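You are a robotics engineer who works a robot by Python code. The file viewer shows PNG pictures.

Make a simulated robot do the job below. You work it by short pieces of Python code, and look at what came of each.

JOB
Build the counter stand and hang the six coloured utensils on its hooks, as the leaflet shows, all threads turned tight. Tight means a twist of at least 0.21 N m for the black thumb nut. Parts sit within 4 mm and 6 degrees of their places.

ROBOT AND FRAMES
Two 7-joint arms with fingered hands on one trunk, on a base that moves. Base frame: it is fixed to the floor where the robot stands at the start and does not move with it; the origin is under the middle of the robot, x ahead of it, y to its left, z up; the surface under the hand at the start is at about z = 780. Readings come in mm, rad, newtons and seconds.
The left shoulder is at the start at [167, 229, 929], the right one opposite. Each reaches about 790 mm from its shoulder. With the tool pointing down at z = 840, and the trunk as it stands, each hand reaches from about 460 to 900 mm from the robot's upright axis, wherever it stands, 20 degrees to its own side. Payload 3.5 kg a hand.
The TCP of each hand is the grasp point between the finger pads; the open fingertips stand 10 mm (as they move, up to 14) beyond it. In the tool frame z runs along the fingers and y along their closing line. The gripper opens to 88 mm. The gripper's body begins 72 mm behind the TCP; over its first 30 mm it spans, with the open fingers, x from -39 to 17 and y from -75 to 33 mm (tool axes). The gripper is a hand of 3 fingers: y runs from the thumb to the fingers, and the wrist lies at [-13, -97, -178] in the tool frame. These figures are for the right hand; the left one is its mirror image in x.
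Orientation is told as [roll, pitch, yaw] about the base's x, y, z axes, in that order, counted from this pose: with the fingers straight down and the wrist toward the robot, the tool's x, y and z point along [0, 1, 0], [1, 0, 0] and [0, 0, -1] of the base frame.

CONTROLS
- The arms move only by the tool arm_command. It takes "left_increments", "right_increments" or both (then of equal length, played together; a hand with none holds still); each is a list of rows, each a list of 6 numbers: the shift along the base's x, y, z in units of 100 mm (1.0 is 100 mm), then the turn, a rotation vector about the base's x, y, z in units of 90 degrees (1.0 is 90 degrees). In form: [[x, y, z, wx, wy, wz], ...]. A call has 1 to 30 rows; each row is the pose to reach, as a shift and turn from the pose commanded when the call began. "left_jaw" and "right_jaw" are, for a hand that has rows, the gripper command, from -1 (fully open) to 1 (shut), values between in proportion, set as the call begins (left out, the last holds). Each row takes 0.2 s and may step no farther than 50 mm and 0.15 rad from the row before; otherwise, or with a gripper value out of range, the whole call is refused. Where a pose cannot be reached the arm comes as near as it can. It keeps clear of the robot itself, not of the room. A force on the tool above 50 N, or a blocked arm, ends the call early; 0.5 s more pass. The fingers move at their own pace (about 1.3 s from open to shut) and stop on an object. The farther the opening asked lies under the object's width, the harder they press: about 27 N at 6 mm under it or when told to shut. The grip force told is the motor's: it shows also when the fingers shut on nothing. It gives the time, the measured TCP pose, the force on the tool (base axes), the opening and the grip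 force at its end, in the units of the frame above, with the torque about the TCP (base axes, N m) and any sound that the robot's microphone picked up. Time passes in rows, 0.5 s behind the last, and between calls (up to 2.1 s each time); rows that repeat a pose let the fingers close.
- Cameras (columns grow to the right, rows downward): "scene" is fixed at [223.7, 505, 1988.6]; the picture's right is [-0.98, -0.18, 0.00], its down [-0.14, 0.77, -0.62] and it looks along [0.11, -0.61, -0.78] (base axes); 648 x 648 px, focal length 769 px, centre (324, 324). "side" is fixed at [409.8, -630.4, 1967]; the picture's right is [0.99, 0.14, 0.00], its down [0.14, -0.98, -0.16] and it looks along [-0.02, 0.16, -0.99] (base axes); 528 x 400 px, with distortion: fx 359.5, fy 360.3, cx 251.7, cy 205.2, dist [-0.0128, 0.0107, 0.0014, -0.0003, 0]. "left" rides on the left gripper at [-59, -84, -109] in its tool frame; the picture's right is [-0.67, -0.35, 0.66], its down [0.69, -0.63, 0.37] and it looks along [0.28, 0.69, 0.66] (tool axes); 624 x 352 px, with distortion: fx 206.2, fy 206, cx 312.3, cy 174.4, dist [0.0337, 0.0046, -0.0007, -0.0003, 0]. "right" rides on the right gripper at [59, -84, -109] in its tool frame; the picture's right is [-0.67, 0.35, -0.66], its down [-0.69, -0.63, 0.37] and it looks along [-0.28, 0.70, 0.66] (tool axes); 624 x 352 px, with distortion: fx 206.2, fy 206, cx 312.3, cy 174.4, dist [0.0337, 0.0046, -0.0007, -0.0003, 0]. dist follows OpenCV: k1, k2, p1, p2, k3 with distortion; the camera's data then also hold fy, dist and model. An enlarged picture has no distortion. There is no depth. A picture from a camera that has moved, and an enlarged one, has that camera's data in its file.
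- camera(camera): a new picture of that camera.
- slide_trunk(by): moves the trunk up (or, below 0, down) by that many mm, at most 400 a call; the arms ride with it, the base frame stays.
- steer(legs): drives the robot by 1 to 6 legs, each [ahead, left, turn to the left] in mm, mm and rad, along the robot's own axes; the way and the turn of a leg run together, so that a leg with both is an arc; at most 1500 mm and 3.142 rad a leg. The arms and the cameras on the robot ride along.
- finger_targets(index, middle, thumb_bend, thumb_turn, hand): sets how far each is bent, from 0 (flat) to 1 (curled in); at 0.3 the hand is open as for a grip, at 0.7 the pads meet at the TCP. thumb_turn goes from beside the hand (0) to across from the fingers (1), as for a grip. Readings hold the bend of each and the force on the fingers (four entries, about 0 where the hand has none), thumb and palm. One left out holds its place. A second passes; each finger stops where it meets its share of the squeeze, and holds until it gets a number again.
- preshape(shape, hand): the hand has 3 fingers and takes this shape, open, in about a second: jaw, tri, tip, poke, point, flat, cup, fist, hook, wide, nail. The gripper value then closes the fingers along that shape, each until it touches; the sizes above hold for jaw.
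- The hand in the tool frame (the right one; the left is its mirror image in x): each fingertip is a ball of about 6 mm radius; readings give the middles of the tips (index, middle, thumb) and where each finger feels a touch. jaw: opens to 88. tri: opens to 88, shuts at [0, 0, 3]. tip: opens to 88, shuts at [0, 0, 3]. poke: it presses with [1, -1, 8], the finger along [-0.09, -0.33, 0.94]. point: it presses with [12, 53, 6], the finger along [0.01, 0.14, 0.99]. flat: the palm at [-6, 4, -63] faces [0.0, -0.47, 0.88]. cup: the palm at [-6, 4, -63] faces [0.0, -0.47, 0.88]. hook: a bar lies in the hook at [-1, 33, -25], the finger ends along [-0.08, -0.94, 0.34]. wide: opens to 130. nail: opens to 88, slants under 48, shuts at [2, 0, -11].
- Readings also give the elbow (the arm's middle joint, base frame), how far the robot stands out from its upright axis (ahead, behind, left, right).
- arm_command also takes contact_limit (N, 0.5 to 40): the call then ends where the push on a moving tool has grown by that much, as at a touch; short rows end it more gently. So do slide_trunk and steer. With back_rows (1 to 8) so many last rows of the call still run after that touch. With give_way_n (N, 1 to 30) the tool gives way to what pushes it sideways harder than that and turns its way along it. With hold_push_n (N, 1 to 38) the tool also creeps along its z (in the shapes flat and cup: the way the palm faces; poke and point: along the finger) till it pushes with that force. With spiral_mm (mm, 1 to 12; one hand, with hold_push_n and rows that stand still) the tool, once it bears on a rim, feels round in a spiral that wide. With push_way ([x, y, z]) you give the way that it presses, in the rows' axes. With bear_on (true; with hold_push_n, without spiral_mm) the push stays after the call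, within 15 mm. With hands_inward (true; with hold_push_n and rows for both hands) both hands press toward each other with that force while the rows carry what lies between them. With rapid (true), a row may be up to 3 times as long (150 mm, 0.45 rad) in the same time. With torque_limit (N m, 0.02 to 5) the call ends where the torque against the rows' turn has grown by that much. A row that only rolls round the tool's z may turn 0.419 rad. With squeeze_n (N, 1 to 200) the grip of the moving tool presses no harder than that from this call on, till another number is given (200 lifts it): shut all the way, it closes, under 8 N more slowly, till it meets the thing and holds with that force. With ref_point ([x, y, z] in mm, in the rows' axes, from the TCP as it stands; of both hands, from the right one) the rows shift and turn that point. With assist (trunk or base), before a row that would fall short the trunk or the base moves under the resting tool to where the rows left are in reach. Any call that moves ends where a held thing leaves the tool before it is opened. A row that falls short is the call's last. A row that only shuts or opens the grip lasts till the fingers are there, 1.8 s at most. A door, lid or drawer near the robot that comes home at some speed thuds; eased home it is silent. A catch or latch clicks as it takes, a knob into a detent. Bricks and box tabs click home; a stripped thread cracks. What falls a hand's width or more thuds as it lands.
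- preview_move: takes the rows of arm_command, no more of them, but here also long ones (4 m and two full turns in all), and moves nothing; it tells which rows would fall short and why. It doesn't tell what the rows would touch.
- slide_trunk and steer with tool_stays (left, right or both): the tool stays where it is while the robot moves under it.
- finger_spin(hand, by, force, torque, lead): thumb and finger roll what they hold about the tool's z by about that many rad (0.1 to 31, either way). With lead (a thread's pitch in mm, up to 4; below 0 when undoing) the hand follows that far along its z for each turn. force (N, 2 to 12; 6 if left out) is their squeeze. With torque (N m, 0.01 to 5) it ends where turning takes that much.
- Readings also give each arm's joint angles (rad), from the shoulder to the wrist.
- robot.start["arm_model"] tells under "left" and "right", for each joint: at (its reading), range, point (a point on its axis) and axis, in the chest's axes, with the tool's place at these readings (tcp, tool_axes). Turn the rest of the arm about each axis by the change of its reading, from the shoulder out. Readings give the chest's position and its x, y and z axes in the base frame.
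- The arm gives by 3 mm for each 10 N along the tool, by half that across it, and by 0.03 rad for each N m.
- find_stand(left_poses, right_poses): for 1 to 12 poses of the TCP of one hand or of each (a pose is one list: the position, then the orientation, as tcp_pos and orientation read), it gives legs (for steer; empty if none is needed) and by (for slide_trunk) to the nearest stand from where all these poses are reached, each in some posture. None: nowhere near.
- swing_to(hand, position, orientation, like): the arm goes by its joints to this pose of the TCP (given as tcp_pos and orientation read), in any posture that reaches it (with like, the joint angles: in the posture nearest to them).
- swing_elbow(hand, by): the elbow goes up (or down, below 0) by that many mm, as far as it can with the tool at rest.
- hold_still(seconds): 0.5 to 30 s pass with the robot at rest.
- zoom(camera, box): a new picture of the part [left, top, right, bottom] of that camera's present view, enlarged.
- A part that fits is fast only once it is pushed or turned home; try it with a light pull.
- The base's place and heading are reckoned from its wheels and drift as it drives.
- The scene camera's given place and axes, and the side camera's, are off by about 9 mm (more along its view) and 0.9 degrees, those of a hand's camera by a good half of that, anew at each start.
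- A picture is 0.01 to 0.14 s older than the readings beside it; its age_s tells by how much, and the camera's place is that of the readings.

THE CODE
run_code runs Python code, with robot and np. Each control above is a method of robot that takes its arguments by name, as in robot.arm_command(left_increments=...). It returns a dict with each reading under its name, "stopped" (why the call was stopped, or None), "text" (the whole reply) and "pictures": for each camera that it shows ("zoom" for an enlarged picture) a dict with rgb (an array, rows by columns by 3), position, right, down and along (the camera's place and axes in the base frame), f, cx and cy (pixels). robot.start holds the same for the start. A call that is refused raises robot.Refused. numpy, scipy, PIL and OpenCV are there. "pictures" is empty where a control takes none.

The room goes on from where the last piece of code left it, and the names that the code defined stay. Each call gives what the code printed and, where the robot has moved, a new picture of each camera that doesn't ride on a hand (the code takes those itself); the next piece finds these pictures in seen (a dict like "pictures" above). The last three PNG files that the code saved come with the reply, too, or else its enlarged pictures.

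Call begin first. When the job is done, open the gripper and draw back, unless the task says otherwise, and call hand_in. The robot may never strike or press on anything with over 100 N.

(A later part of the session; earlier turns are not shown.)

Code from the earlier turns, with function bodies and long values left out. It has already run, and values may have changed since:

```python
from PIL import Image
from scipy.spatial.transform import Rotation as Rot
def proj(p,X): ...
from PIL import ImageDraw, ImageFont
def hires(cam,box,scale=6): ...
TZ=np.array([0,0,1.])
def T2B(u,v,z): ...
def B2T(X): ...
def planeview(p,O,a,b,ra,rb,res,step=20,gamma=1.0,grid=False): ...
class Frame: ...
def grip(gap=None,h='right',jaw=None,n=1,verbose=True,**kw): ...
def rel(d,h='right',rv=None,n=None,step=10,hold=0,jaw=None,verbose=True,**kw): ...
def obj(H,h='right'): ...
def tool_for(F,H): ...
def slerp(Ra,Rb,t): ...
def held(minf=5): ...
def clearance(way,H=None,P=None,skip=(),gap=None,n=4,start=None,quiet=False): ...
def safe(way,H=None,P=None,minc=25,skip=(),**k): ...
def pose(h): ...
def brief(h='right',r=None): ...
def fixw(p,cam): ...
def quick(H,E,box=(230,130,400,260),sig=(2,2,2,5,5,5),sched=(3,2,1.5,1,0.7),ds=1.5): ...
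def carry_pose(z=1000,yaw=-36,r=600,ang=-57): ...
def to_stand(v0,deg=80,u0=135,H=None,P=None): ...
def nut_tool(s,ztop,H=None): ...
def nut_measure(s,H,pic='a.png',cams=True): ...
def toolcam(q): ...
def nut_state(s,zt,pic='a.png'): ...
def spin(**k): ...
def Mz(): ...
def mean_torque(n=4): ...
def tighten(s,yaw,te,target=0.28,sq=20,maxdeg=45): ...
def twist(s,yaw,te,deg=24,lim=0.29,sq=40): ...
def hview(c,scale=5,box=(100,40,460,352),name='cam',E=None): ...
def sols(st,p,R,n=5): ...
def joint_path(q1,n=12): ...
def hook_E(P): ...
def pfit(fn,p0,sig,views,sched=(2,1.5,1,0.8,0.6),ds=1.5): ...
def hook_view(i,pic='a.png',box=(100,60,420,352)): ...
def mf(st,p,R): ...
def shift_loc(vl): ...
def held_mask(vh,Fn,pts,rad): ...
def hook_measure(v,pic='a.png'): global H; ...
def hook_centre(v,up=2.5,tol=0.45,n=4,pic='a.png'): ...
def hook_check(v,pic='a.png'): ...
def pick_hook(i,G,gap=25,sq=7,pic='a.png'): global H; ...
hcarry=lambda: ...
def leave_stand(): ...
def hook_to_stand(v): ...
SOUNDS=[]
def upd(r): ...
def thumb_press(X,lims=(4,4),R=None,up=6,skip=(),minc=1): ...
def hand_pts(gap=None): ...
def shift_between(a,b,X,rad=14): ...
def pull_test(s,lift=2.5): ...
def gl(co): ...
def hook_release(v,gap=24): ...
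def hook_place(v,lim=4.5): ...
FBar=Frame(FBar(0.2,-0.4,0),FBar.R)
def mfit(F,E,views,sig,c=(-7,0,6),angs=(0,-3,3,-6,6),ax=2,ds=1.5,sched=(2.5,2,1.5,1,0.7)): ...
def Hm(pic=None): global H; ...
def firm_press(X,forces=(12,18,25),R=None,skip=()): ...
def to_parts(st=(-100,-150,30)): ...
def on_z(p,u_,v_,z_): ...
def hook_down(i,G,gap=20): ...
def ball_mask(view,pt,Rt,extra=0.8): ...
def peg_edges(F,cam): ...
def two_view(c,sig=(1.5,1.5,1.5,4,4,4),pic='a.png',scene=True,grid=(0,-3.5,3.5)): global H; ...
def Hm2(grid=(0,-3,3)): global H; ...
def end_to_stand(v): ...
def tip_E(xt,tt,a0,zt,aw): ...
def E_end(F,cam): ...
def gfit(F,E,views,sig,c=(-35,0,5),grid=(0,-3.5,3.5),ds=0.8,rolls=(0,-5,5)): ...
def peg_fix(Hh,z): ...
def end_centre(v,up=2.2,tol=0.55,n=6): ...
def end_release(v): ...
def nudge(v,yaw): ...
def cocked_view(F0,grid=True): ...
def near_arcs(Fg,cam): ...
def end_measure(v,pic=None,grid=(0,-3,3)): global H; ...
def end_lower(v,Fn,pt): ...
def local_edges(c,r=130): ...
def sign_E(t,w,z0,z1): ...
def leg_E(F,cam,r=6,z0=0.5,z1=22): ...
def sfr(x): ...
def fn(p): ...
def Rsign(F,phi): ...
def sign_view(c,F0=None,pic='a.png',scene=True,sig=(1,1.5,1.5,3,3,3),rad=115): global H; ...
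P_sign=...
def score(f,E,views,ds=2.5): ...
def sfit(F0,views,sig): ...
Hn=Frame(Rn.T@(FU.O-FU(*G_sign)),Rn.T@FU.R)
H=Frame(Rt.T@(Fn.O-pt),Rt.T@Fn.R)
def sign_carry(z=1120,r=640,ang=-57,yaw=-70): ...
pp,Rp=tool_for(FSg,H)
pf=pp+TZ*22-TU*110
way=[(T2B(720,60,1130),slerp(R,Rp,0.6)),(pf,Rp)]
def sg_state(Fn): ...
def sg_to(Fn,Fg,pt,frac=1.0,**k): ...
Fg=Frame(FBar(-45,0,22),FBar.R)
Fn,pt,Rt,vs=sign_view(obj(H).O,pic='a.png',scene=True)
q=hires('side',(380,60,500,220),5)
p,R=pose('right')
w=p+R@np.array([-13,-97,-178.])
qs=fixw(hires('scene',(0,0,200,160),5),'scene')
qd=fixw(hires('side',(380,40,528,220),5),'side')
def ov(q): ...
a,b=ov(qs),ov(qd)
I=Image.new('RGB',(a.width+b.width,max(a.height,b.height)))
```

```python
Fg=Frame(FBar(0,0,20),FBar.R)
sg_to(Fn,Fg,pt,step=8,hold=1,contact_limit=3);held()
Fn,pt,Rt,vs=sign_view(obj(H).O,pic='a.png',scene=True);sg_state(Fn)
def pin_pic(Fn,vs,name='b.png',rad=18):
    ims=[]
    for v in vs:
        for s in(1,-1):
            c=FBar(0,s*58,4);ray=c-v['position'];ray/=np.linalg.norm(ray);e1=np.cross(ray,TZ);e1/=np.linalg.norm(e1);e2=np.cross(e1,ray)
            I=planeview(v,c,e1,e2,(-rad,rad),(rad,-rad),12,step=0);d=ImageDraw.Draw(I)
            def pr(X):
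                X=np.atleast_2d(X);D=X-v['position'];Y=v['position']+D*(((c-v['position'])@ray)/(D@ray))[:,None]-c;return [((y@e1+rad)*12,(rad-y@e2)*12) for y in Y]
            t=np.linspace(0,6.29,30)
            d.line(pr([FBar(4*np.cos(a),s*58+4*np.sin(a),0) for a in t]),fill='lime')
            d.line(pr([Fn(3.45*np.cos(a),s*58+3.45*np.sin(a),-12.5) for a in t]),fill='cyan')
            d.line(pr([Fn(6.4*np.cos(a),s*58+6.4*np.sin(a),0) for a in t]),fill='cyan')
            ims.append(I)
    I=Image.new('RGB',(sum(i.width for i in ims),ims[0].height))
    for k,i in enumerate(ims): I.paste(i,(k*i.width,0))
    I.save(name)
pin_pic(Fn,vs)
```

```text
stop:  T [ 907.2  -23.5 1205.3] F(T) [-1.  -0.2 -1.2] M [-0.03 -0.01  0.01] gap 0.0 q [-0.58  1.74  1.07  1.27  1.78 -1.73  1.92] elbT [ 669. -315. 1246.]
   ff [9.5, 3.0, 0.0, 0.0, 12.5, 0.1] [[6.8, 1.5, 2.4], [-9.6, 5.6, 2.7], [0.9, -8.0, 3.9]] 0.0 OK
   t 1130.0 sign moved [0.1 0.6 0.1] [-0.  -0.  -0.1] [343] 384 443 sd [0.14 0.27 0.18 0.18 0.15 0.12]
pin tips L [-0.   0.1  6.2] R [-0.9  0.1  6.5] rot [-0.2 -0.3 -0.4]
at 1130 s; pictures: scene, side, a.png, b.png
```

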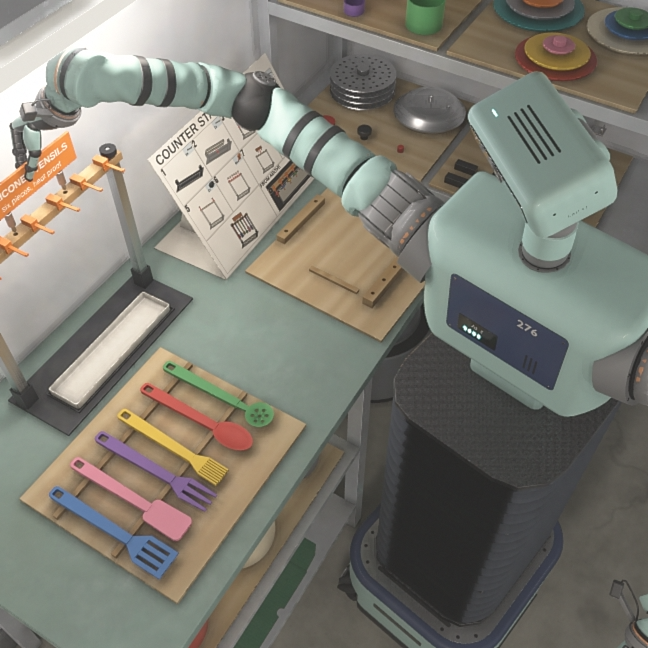

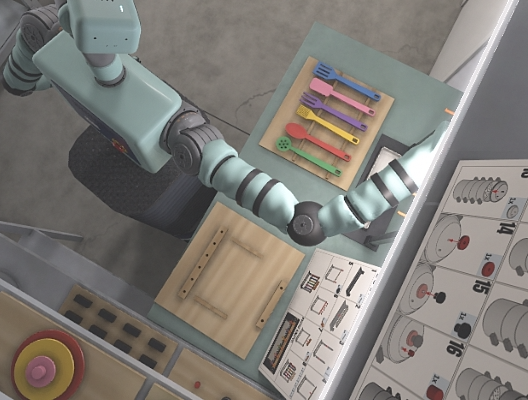

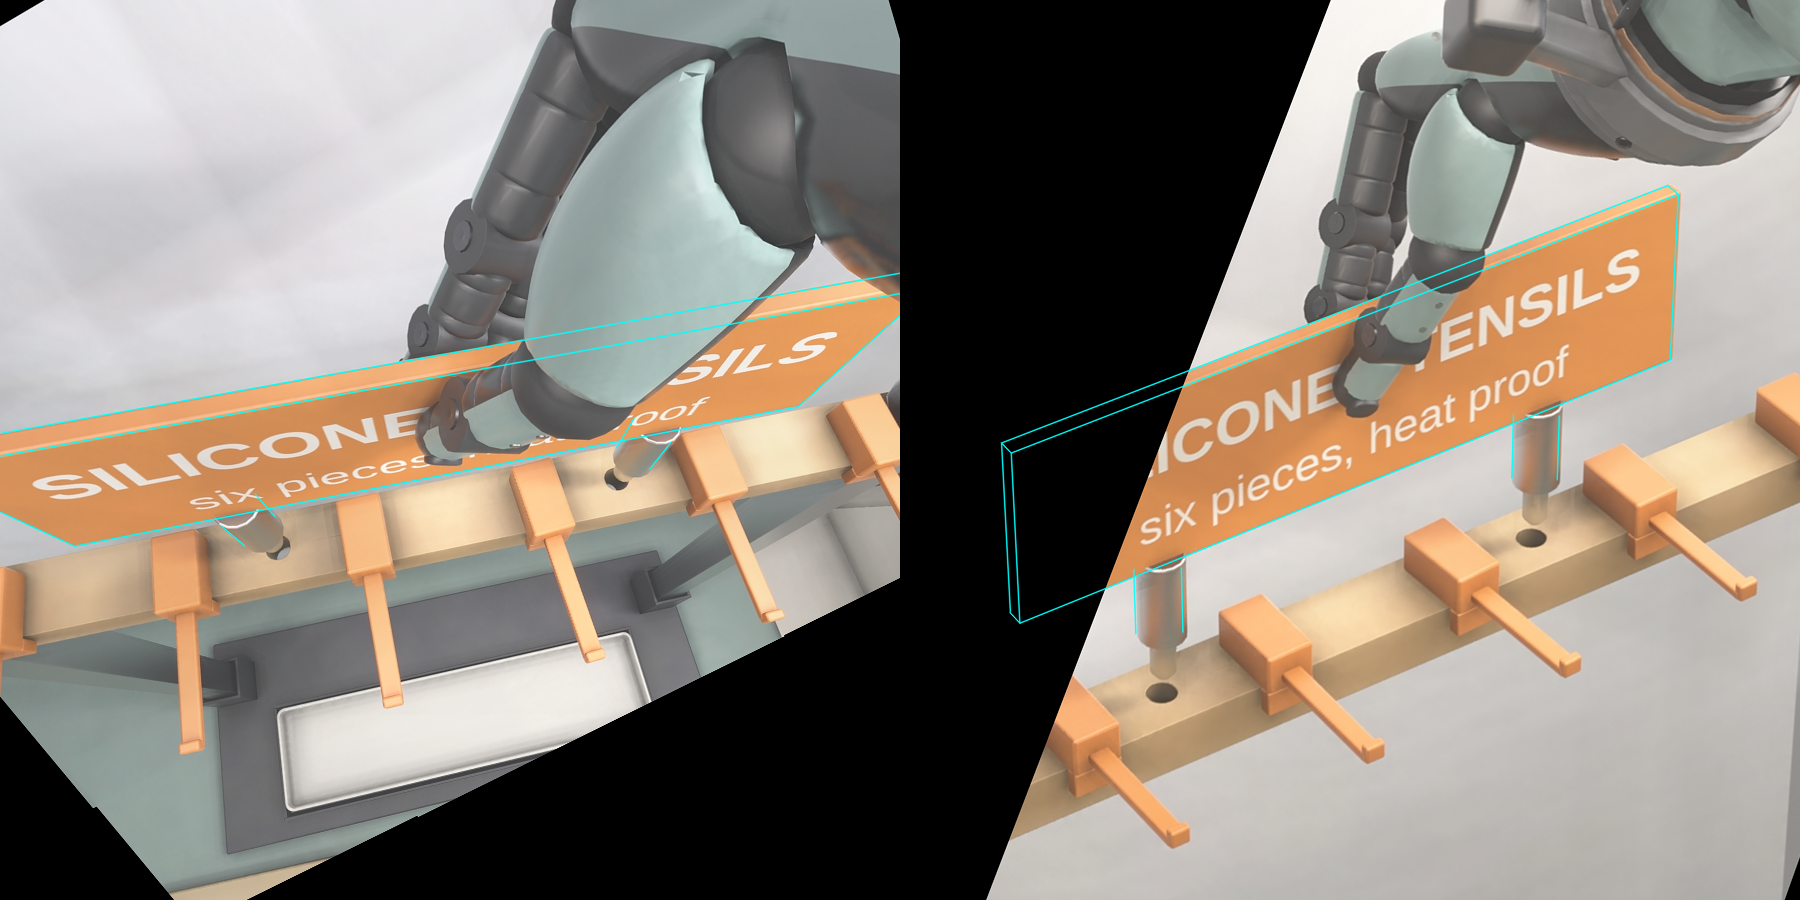

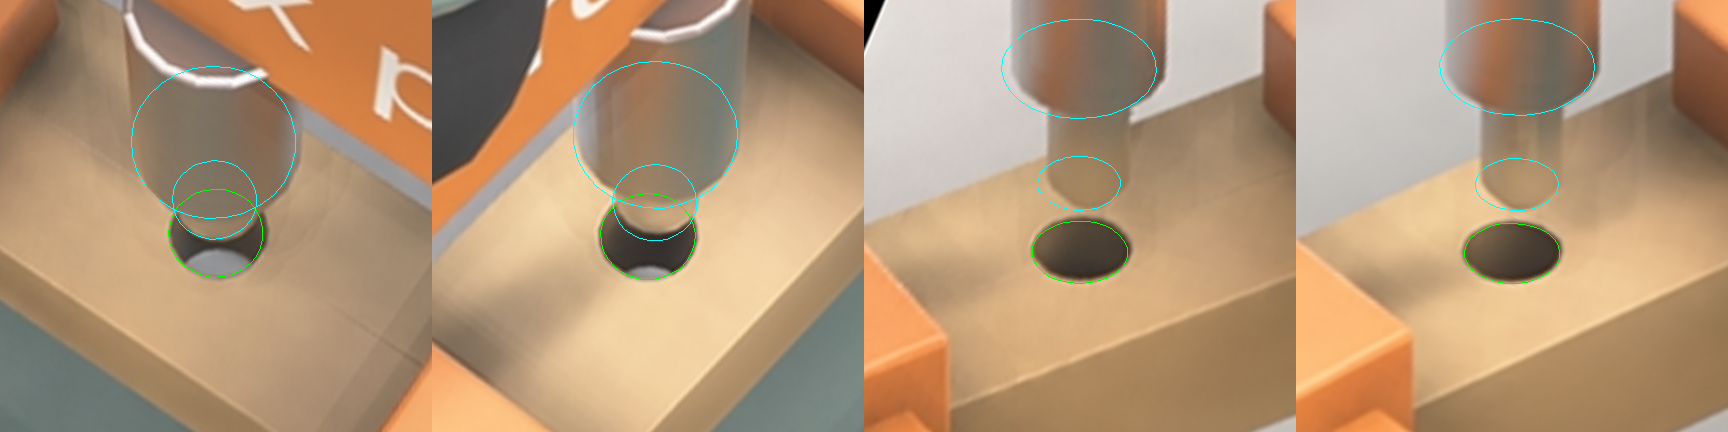

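```python
Fg=Frame(FBar(0.1,0.5,16.5),FBar.R)
sg_to(Fn,Fg,pt,n=2,hold=1,contact_limit=2.5);held()
Fn,pt,Rt,vs=sign_view(obj(H).O,pic=None,scene=True);pins=sg_state(Fn);pin_pic(Fn,vs,'a.png')
if max(np.abs(pins[0][:2]-[0,0.5]).max(),np.abs(pins[1][:2]-[0,0.5]).max())<1.1:
    r=rel(-TZ*8,n=4,hold=1,contact_limit=2.5);held()
    Fn,pt,Rt,vs=sign_view(obj(H).O,pic=None,scene=True);pins=sg_state(Fn);pin_pic(Fn,vs,'b.png')
```

```text
stop:  T [ 909.   -22.8 1201.1] F(T) [ 0.5  0.1 -1. ] M [0. 0. 0.] gap 0.0 q [-0.57  1.73  1.06  1.28  1.78 -1.71  1.9 ] elbT [ 668. -321. 1245.]
   ff [9.5, 2.9, 0.1, 0.0, 12.6, 0.0] [[6.8, 1.5, 2.4], [-9.6, 5.6, 2.7], [0.9, -8.0, 3.9]] 0.0 OK
   t 1130.9 sign moved [-0.1 -0.6  0.5] [ 0.1 -0.   0.1] [350] 395 443 sd [0.13 0.26 0.16 0.17 0.15 0.12]
pin tips L [-0.2  0.   2.4] R [0.4 0.  1.7] rot [ 0.3 -0.   0.3]
stop:  T [ 909.   -23.  1194.2] F(T) [0.1 0.8 0. ] M [0.02 0.02 0.01] gap 0.0 q [-0.58  1.71  1.04  1.29  1.77 -1.69  1.9 ] elbT [ 668. -321. 1243.]
   ff [9.4, 3.0, 0.1, 0.0, 12.5, 0.0] [[6.8, 1.5, 2.4], [-9.6, 5.6, 2.7], [0.9, -8.0, 3.9]] 0.0 OK
   t 1132.3 sign moved [ 0.   0.1 -0.2] [-0.  0.  0.] [358] 414 447 sd [0.12 0.23 0.16 0.16 0.15 0.11]
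pin tips L [-0.   0.1 -5.2] R [ 0.5  0.1 -5.9] rot [0.3 0.  0.3]
at 1132 s; pictures: scene, side, a.png, b.png
```

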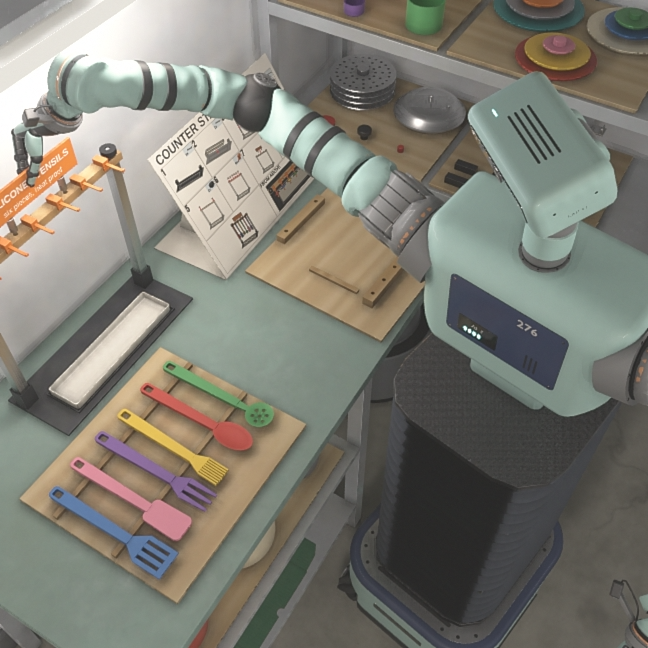

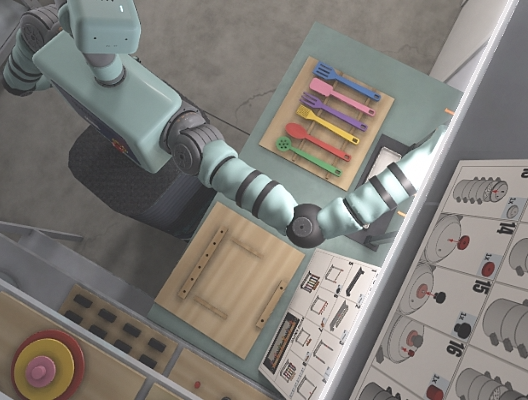

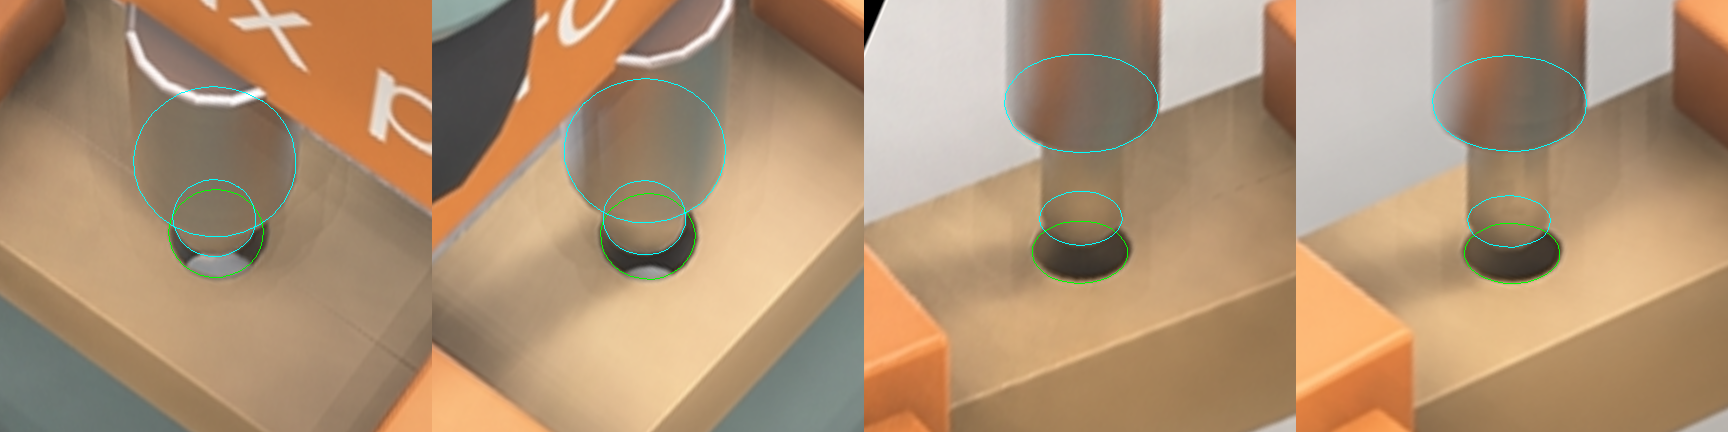

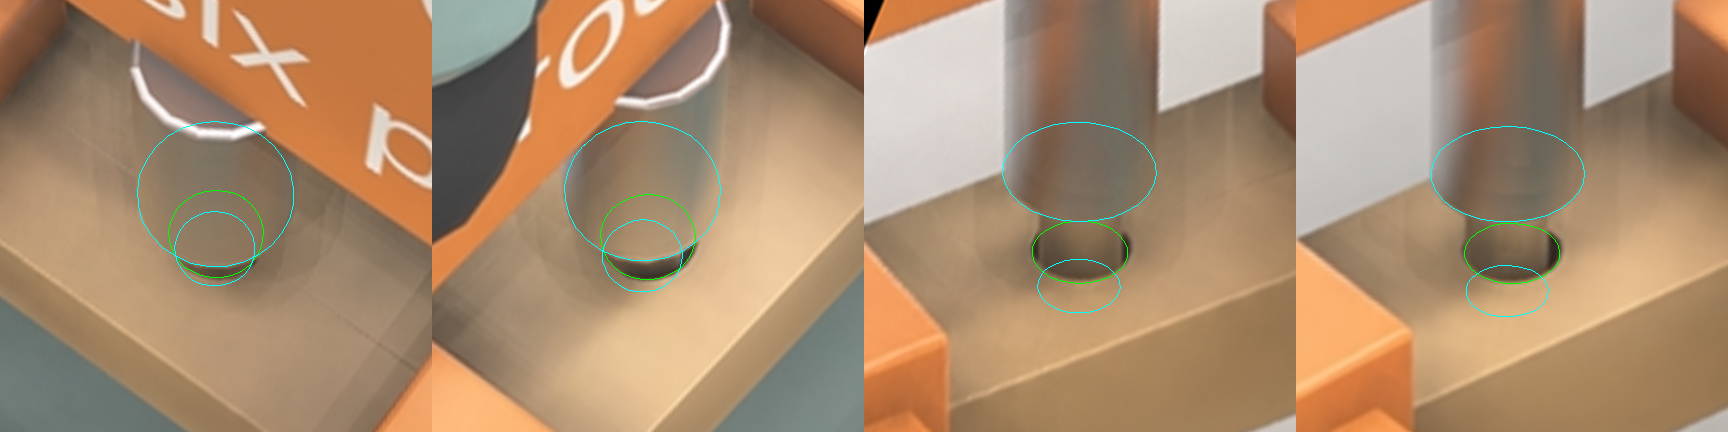

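```python
ns=len(SOUNDS)
r=rel(-TZ*11,n=6,hold=1,contact_limit=4);held()
Fn,pt,Rt,vs=sign_view(obj(H).O,pic='a.png',scene=True);pins=sg_state(Fn);pin_pic(Fn,vs,'b.png');print(SOUNDS[ns:])
```

```text
stop:  T [ 906.7  -22.6 1185.2] F(T) [0.5 0.5 2.5] M [0.02 0.02 0.  ] gap 0.0 q [-0.58  1.7   1.03  1.31  1.76 -1.67  1.91] elbT [ 668. -325. 1240.]
   ff [9.8, 3.3, 0.0, 0.0, 12.9, 0.0] [[6.8, 1.5, 2.4], [-9.6, 5.6, 2.7], [0.9, -8.0, 3.9]] 0.0 OK
   t 1133.8 sign moved [-0.1  0.   0.5] [-0.4 -0.1 -0.1] [364] 407 452 sd [0.13 0.22 0.16 0.16 0.15 0.1 ]
pin tips L [ -0.4   0.1 -13.6] R [  0.    0.1 -13.6] rot [ 0.  -0.   0.2]
[]
at 1134 s; pictures: scene, side, a.png, b.png
```

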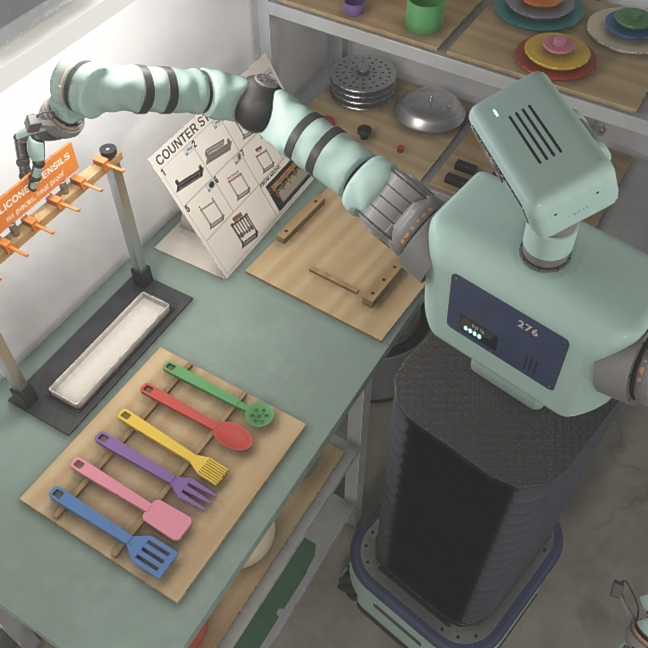

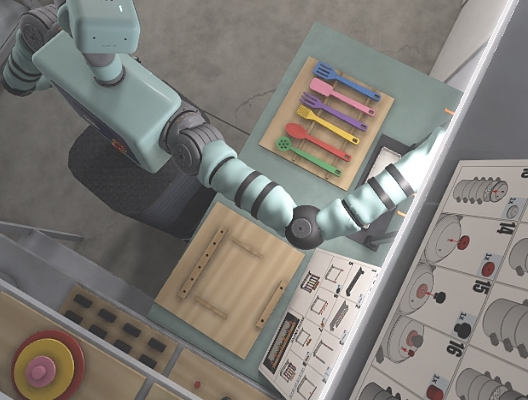

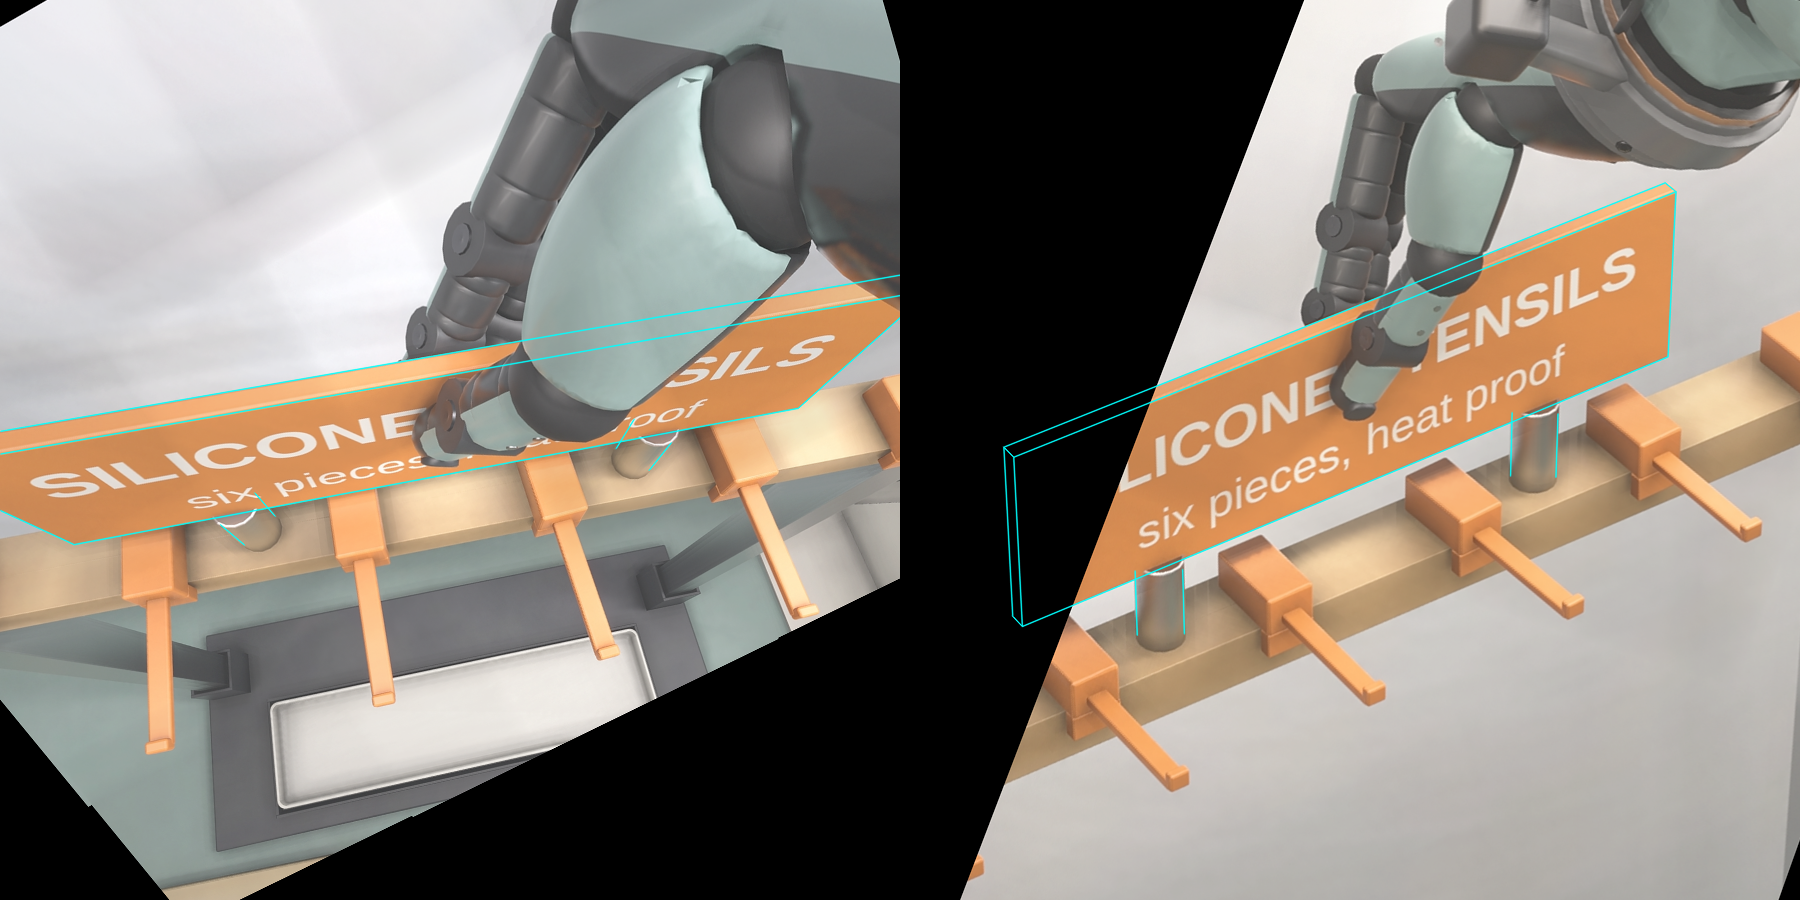

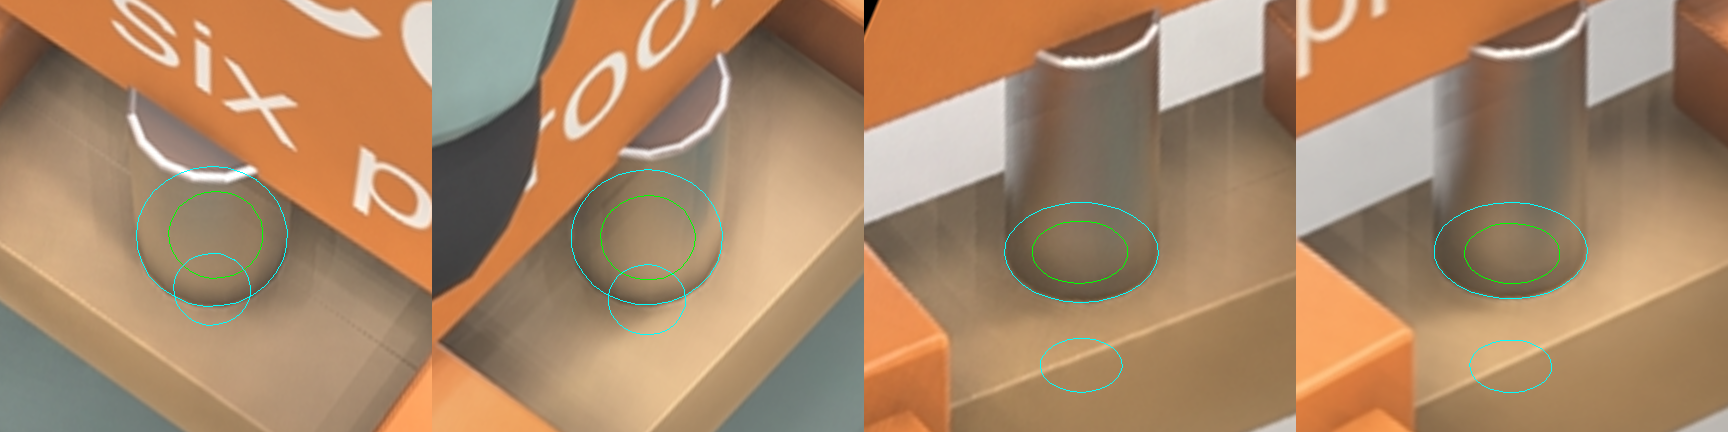

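```python
for k in range(4):
    r=rel(-TZ*1.5,n=2,hold=2,contact_limit=5);held();print(B2T(np.array(r['right_mean force'])).round(1))
    if len(SOUNDS)>ns or r['right_mean force'][2]>9: break
Fn,pt,Rt,vs=sign_view(obj(H).O,pic='a.png',scene=True);pins=sg_state(Fn);print(SOUNDS[ns:])
```

```text
stop:  T [ 906.   -22.1 1185.3] F(T) [0.9 0.1 5.2] M [0.01 0.03 0.01] gap 0.0 q [-0.58  1.7   1.03  1.32  1.75 -1.67  1.91] elbT [ 669. -324. 1243.]
   ff [9.9, 3.5, 0.0, 0.0, 13.2, 0.0] [[6.8, 1.5, 2.4], [-9.6, 5.6, 2.7], [0.9, -8.0, 3.9]] 0.0 OK
[0.2 1.1 5.2]
stop:  T [ 905.6  -22.1 1185.1] F(T) [-0.2  0.7  7. ] M [ 0.04 -0.03  0.02] gap 0.0 q [-0.58  1.7   1.03  1.32  1.75 -1.67  1.91] elbT [ 669. -324. 1243.]
   ff [10.0, 3.7, 0.0, 0.1, 13.4, 0.0] [[6.8, 1.5, 2.4], [-9.6, 5.6, 2.7], [0.9, -8.0, 3.9]] 0.0 OK
[0.6 0.2 7.3]
stop:  T [ 905.1  -22.  1184.8] F(T) [ 1.  -1.1 11.5] M [ 0.03 -0.01  0.  ] gap 0.0 q [-0.58  1.69  1.02  1.32  1.75 -1.66  1.91] elbT [ 670. -324. 1239.]
   ff [10.5, 3.9, 0.0, 0.1, 13.8, 0.0] [[7.1, 0.3, 2.6], [-8.8, 5.8, 2.0], [2.0, -8.9, 3.6]] 0.0 OK
[ 0.7 -0.  10.4]
   t 1136.8 sign moved [-0.   0.1  0.9] [-0.2 -0.3 -0. ] [365] 402 453 sd [0.13 0.22 0.17 0.16 0.15 0.1 ]
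pin tips L [ -0.3   0.1 -13.7] R [  0.1   0.1 -13.8] rot [ 0.  -0.2  0.2]
[]
at 1137 s; pictures: scene, side, a.png
```

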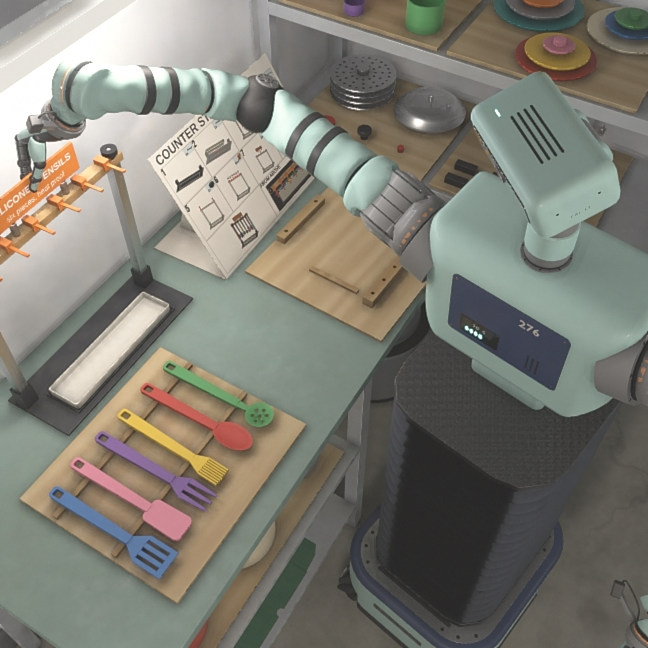

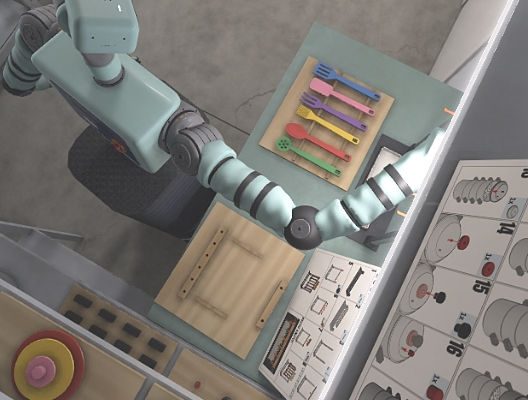

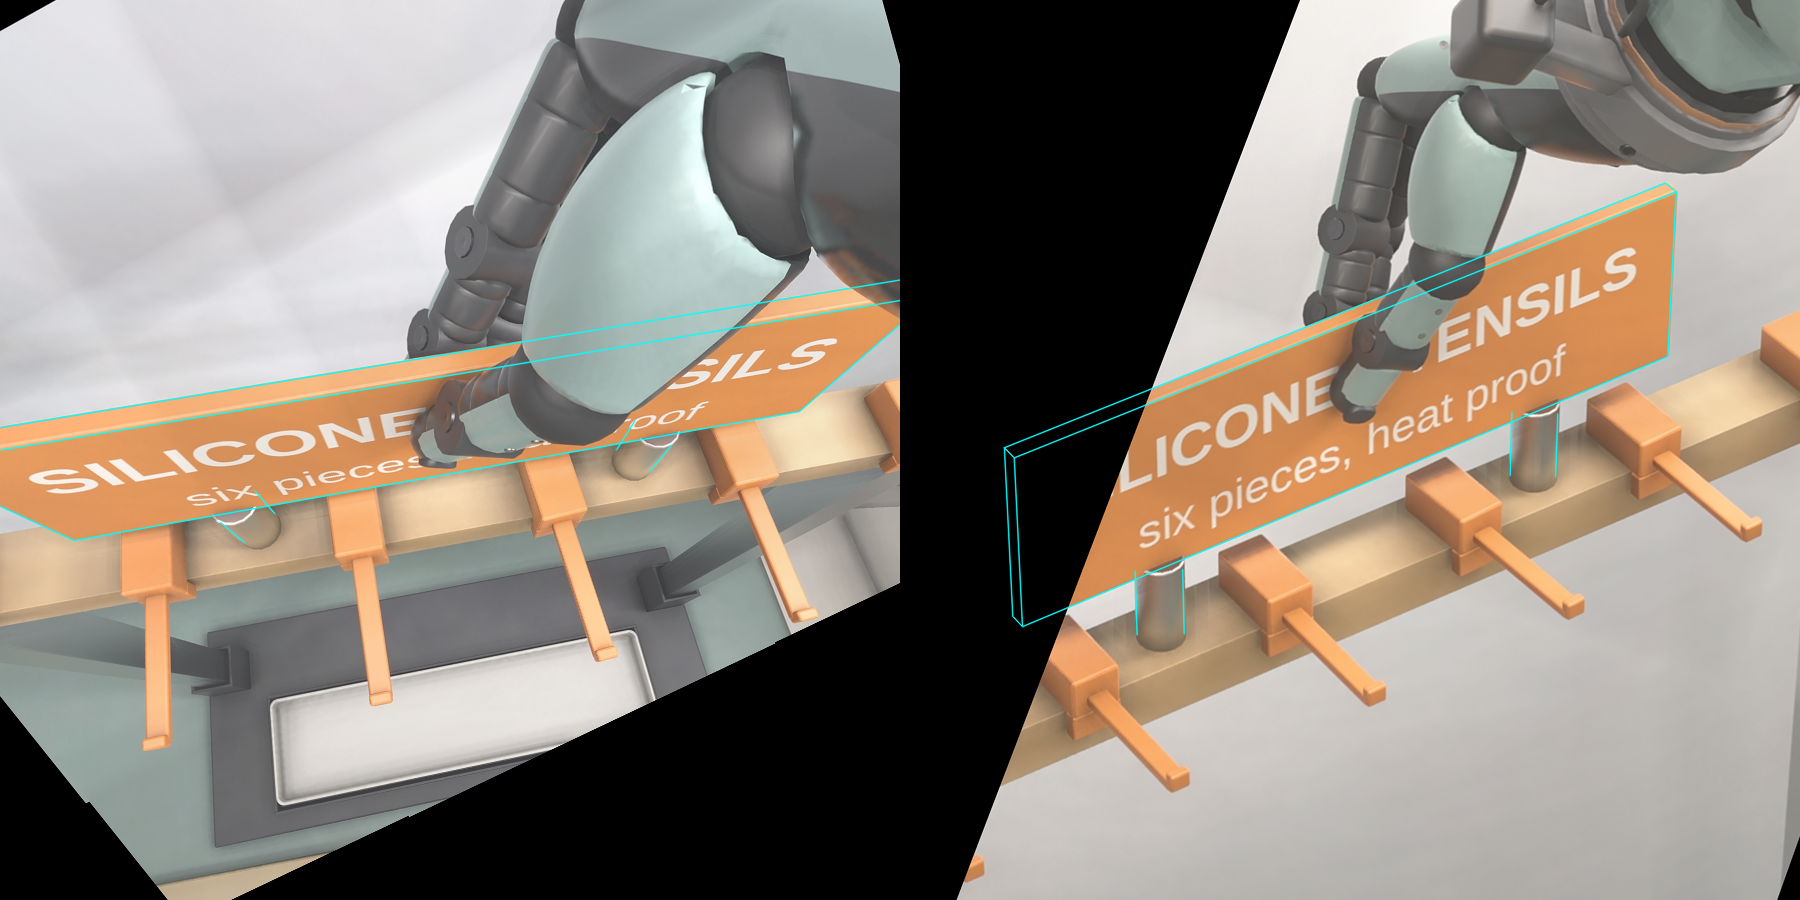

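```python
print(SOUNDS)
for k in range(5):
    r=rel(TZ*1.5,n=2,hold=2,contact_limit=8,verbose=False);f=B2T(np.array(r['right_mean force']));print(B2T(pose('right')[0]).round(1),f.round(1))
    if f[2]<-3: break
held()
Fn,pt,Rt,vs=sign_view(obj(H).O,pic='a.png',scene=True);pins=sg_state(Fn);print(SOUNDS[ns:])
```

```text
[(738.6, 'snap'), (815.6, 'snap'), (879.6, 'snap'), (974.5, 'snap'), (1063.5, 'snap')]
[ 907.4  -22.6 1185.5] [ 0.1 -0.   8.3]
[ 907.6  -22.8 1185.8] [-0.   1.   6.1]
[ 907.8  -22.6 1186. ] [0.2 0.5 4. ]
[ 908.1  -23.9 1186.9] [ 0.6  0.6 -0.4]
[ 910.2  -22.4 1186.9] [ 0.3  0.2 -0.9]
   ff [10.4, 2.3, 0.0, 0.0, 12.7, 0.0] [[7.3, 2.5, 2.9], [-9.2, 7.1, 2.6], [1.0, -9.1, 2.7]] 0.0 OK
   t 1141.8 sign moved [ 0.2 -0.1 -1.4] [0.3 0.4 0.4] [363] 418 454 sd [0.12 0.21 0.16 0.15 0.15 0.1 ]
pin tips L [ -0.4  -0.5 -12.9] R [  0.6  -0.5 -13. ] rot [0.1 0.  0.5]
[]
at 1142 s; pictures: scene, side, a.png
```

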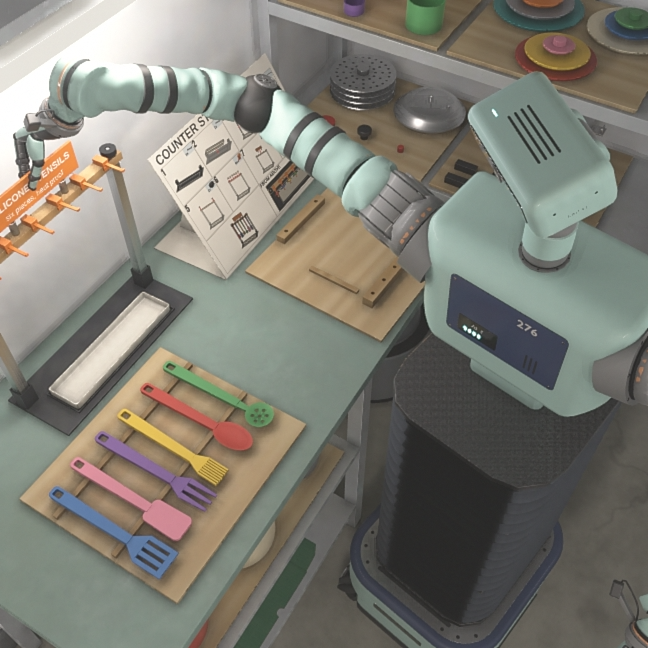

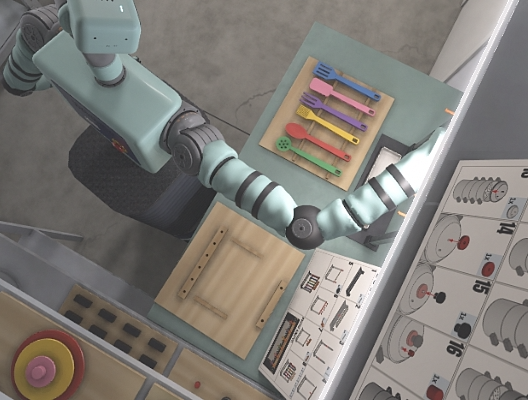

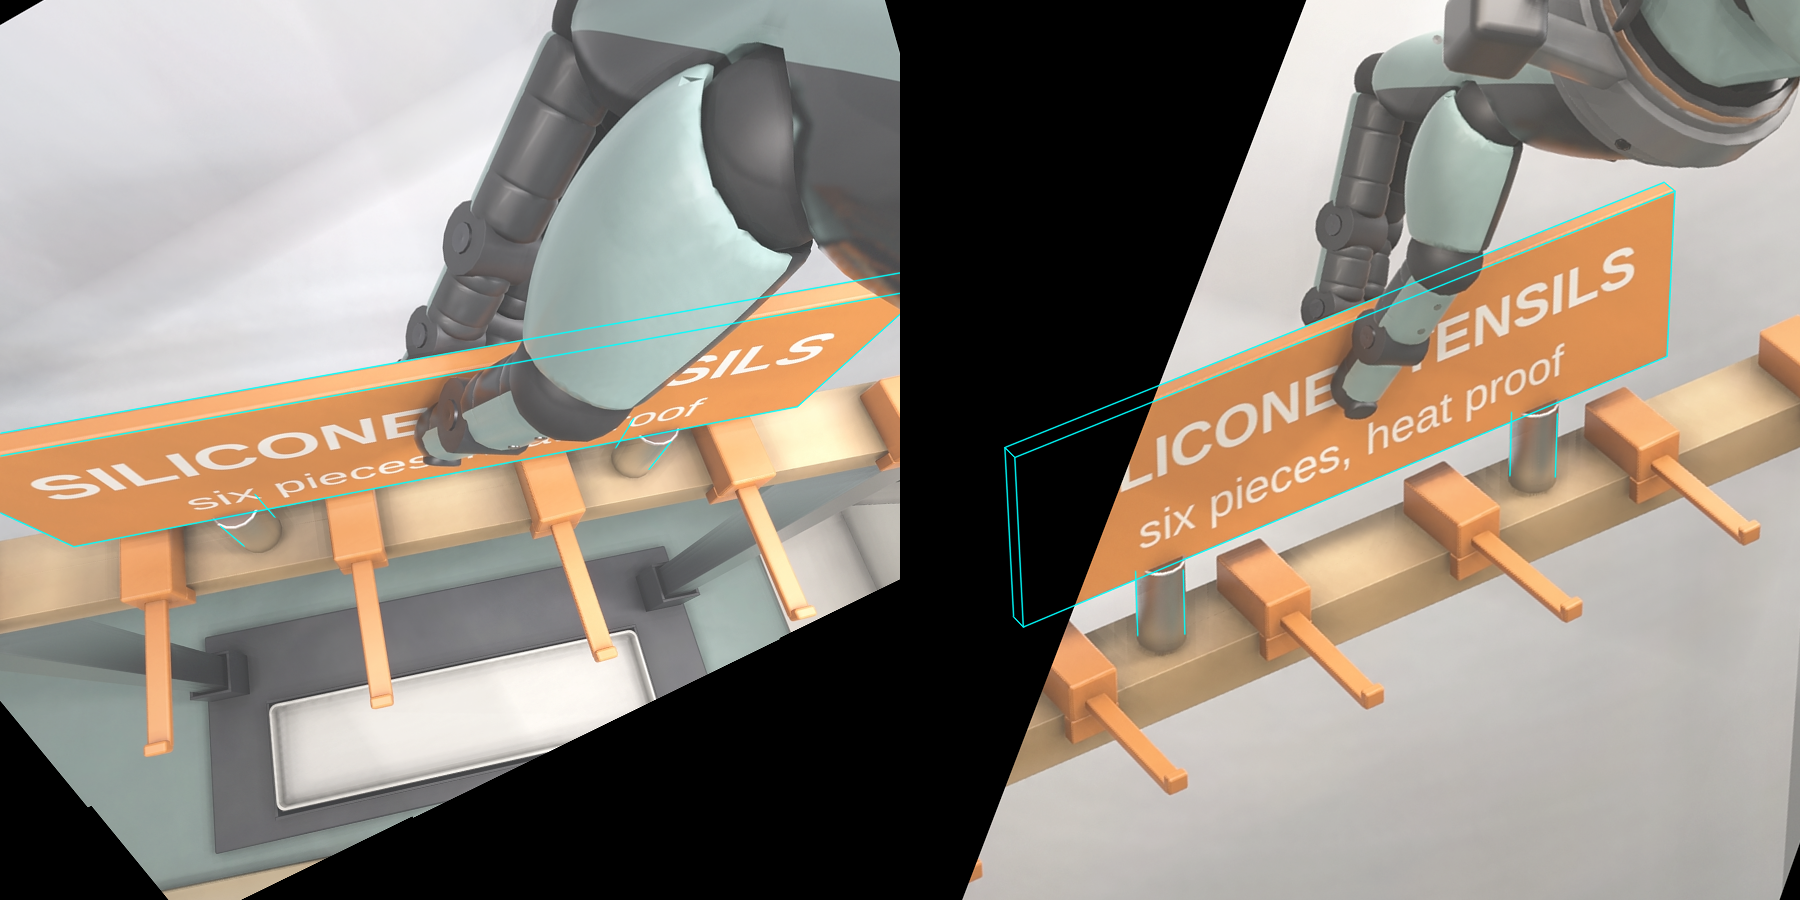

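```python
r=rel(-TZ*2.5,n=2,hold=1,contact_limit=5)
grip(jaw=1,n=5,squeeze_n=20)
for k in range(9):
    r=rel(-TZ*1.5,n=2,hold=2,contact_limit=8,verbose=False);f=B2T(np.array(r['right_mean force']));print(B2T(pose('right')[0]).round(1),f.round(1),r['right_finger forces'],r['stopped'])
    if len(SOUNDS)>ns or f[2]>19 or np.abs(f[:2]).max()>3: break
Fn,pt,Rt,vs=sign_view(obj(H).O,pic='a.png',scene=True);pins=sg_state(Fn);print(SOUNDS[ns:])
```

```text
stop:  T [ 908.2  -23.7 1185.5] F(T) [-0.5 -0.1  2.8] M [0.04 0.05 0.01] gap 0.0 q [-0.58  1.7   1.02  1.31  1.75 -1.67  1.91] elbT [ 669. -324. 1240.]
gap 0.0 grip 19.6 tips [[5.1, 3.6, 4.0], [-9.2, 7.1, 2.6], [0.3, -7.8, 2.5]] ff [13.9, 7.5, 0.0, 0.0, 21.1, 0.0] F [-0.3, 0.9, 4.5] None
[ 907.3  -22.8 1186.1] [0.5 0.8 5.7] [14.1, 7.7, 0.1, 0.0, 21.4, 0.1] None
[ 906.9  -23.  1185.9] [0.2 1.5 7.8] [14.3, 7.7, 0.0, 0.0, 21.7, 0.1] None
[ 905.6  -22.3 1184.3] [ 0.3  1.6 11.2] [14.6, 8.4, 0.0, 0.1, 22.3, 0.1] None
[ 905.3  -22.4 1184. ] [ 0.4  1.7 13.3] [14.7, 8.7, 0.0, 0.1, 22.8, 0.0] None
[ 905.6  -23.1 1184.1] [ 0.6  1.8 15.4] [14.4, 10.2, 0.0, 0.0, 23.6, 0.1] None
[ 905.5  -22.7 1184.1] [ 0.4  1.7 16.8] [14.4, 11.1, 0.0, 0.0, 24.3, 0.0] None
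[ 904.7  -22.9 1183.1] [ 1.   2.  18.9] [16.9, 7.6, 0.0, 0.0, 23.3, 0.0] None
[ 903.4  -23.7 1181.8] [ 1.4  1.9 20. ] [16.8, 8.1, 0.0, 0.0, 23.5, 0.0] None
   t 1151.9 sign moved [0.7 0.2 3.1] [-0.4 -0.4 -0.5] [245, 251, 316, 237, 313, 221, 249] 395 453 sd [0.17 0.26 0.21 0.19 0.17 0.14]
pin tips L [  0.    0.  -14.4] R [  0.8   0.  -14.3] rot [-0.1 -0.1  0.4]
[]
at 1152 s; pictures: scene, side, a.png
```

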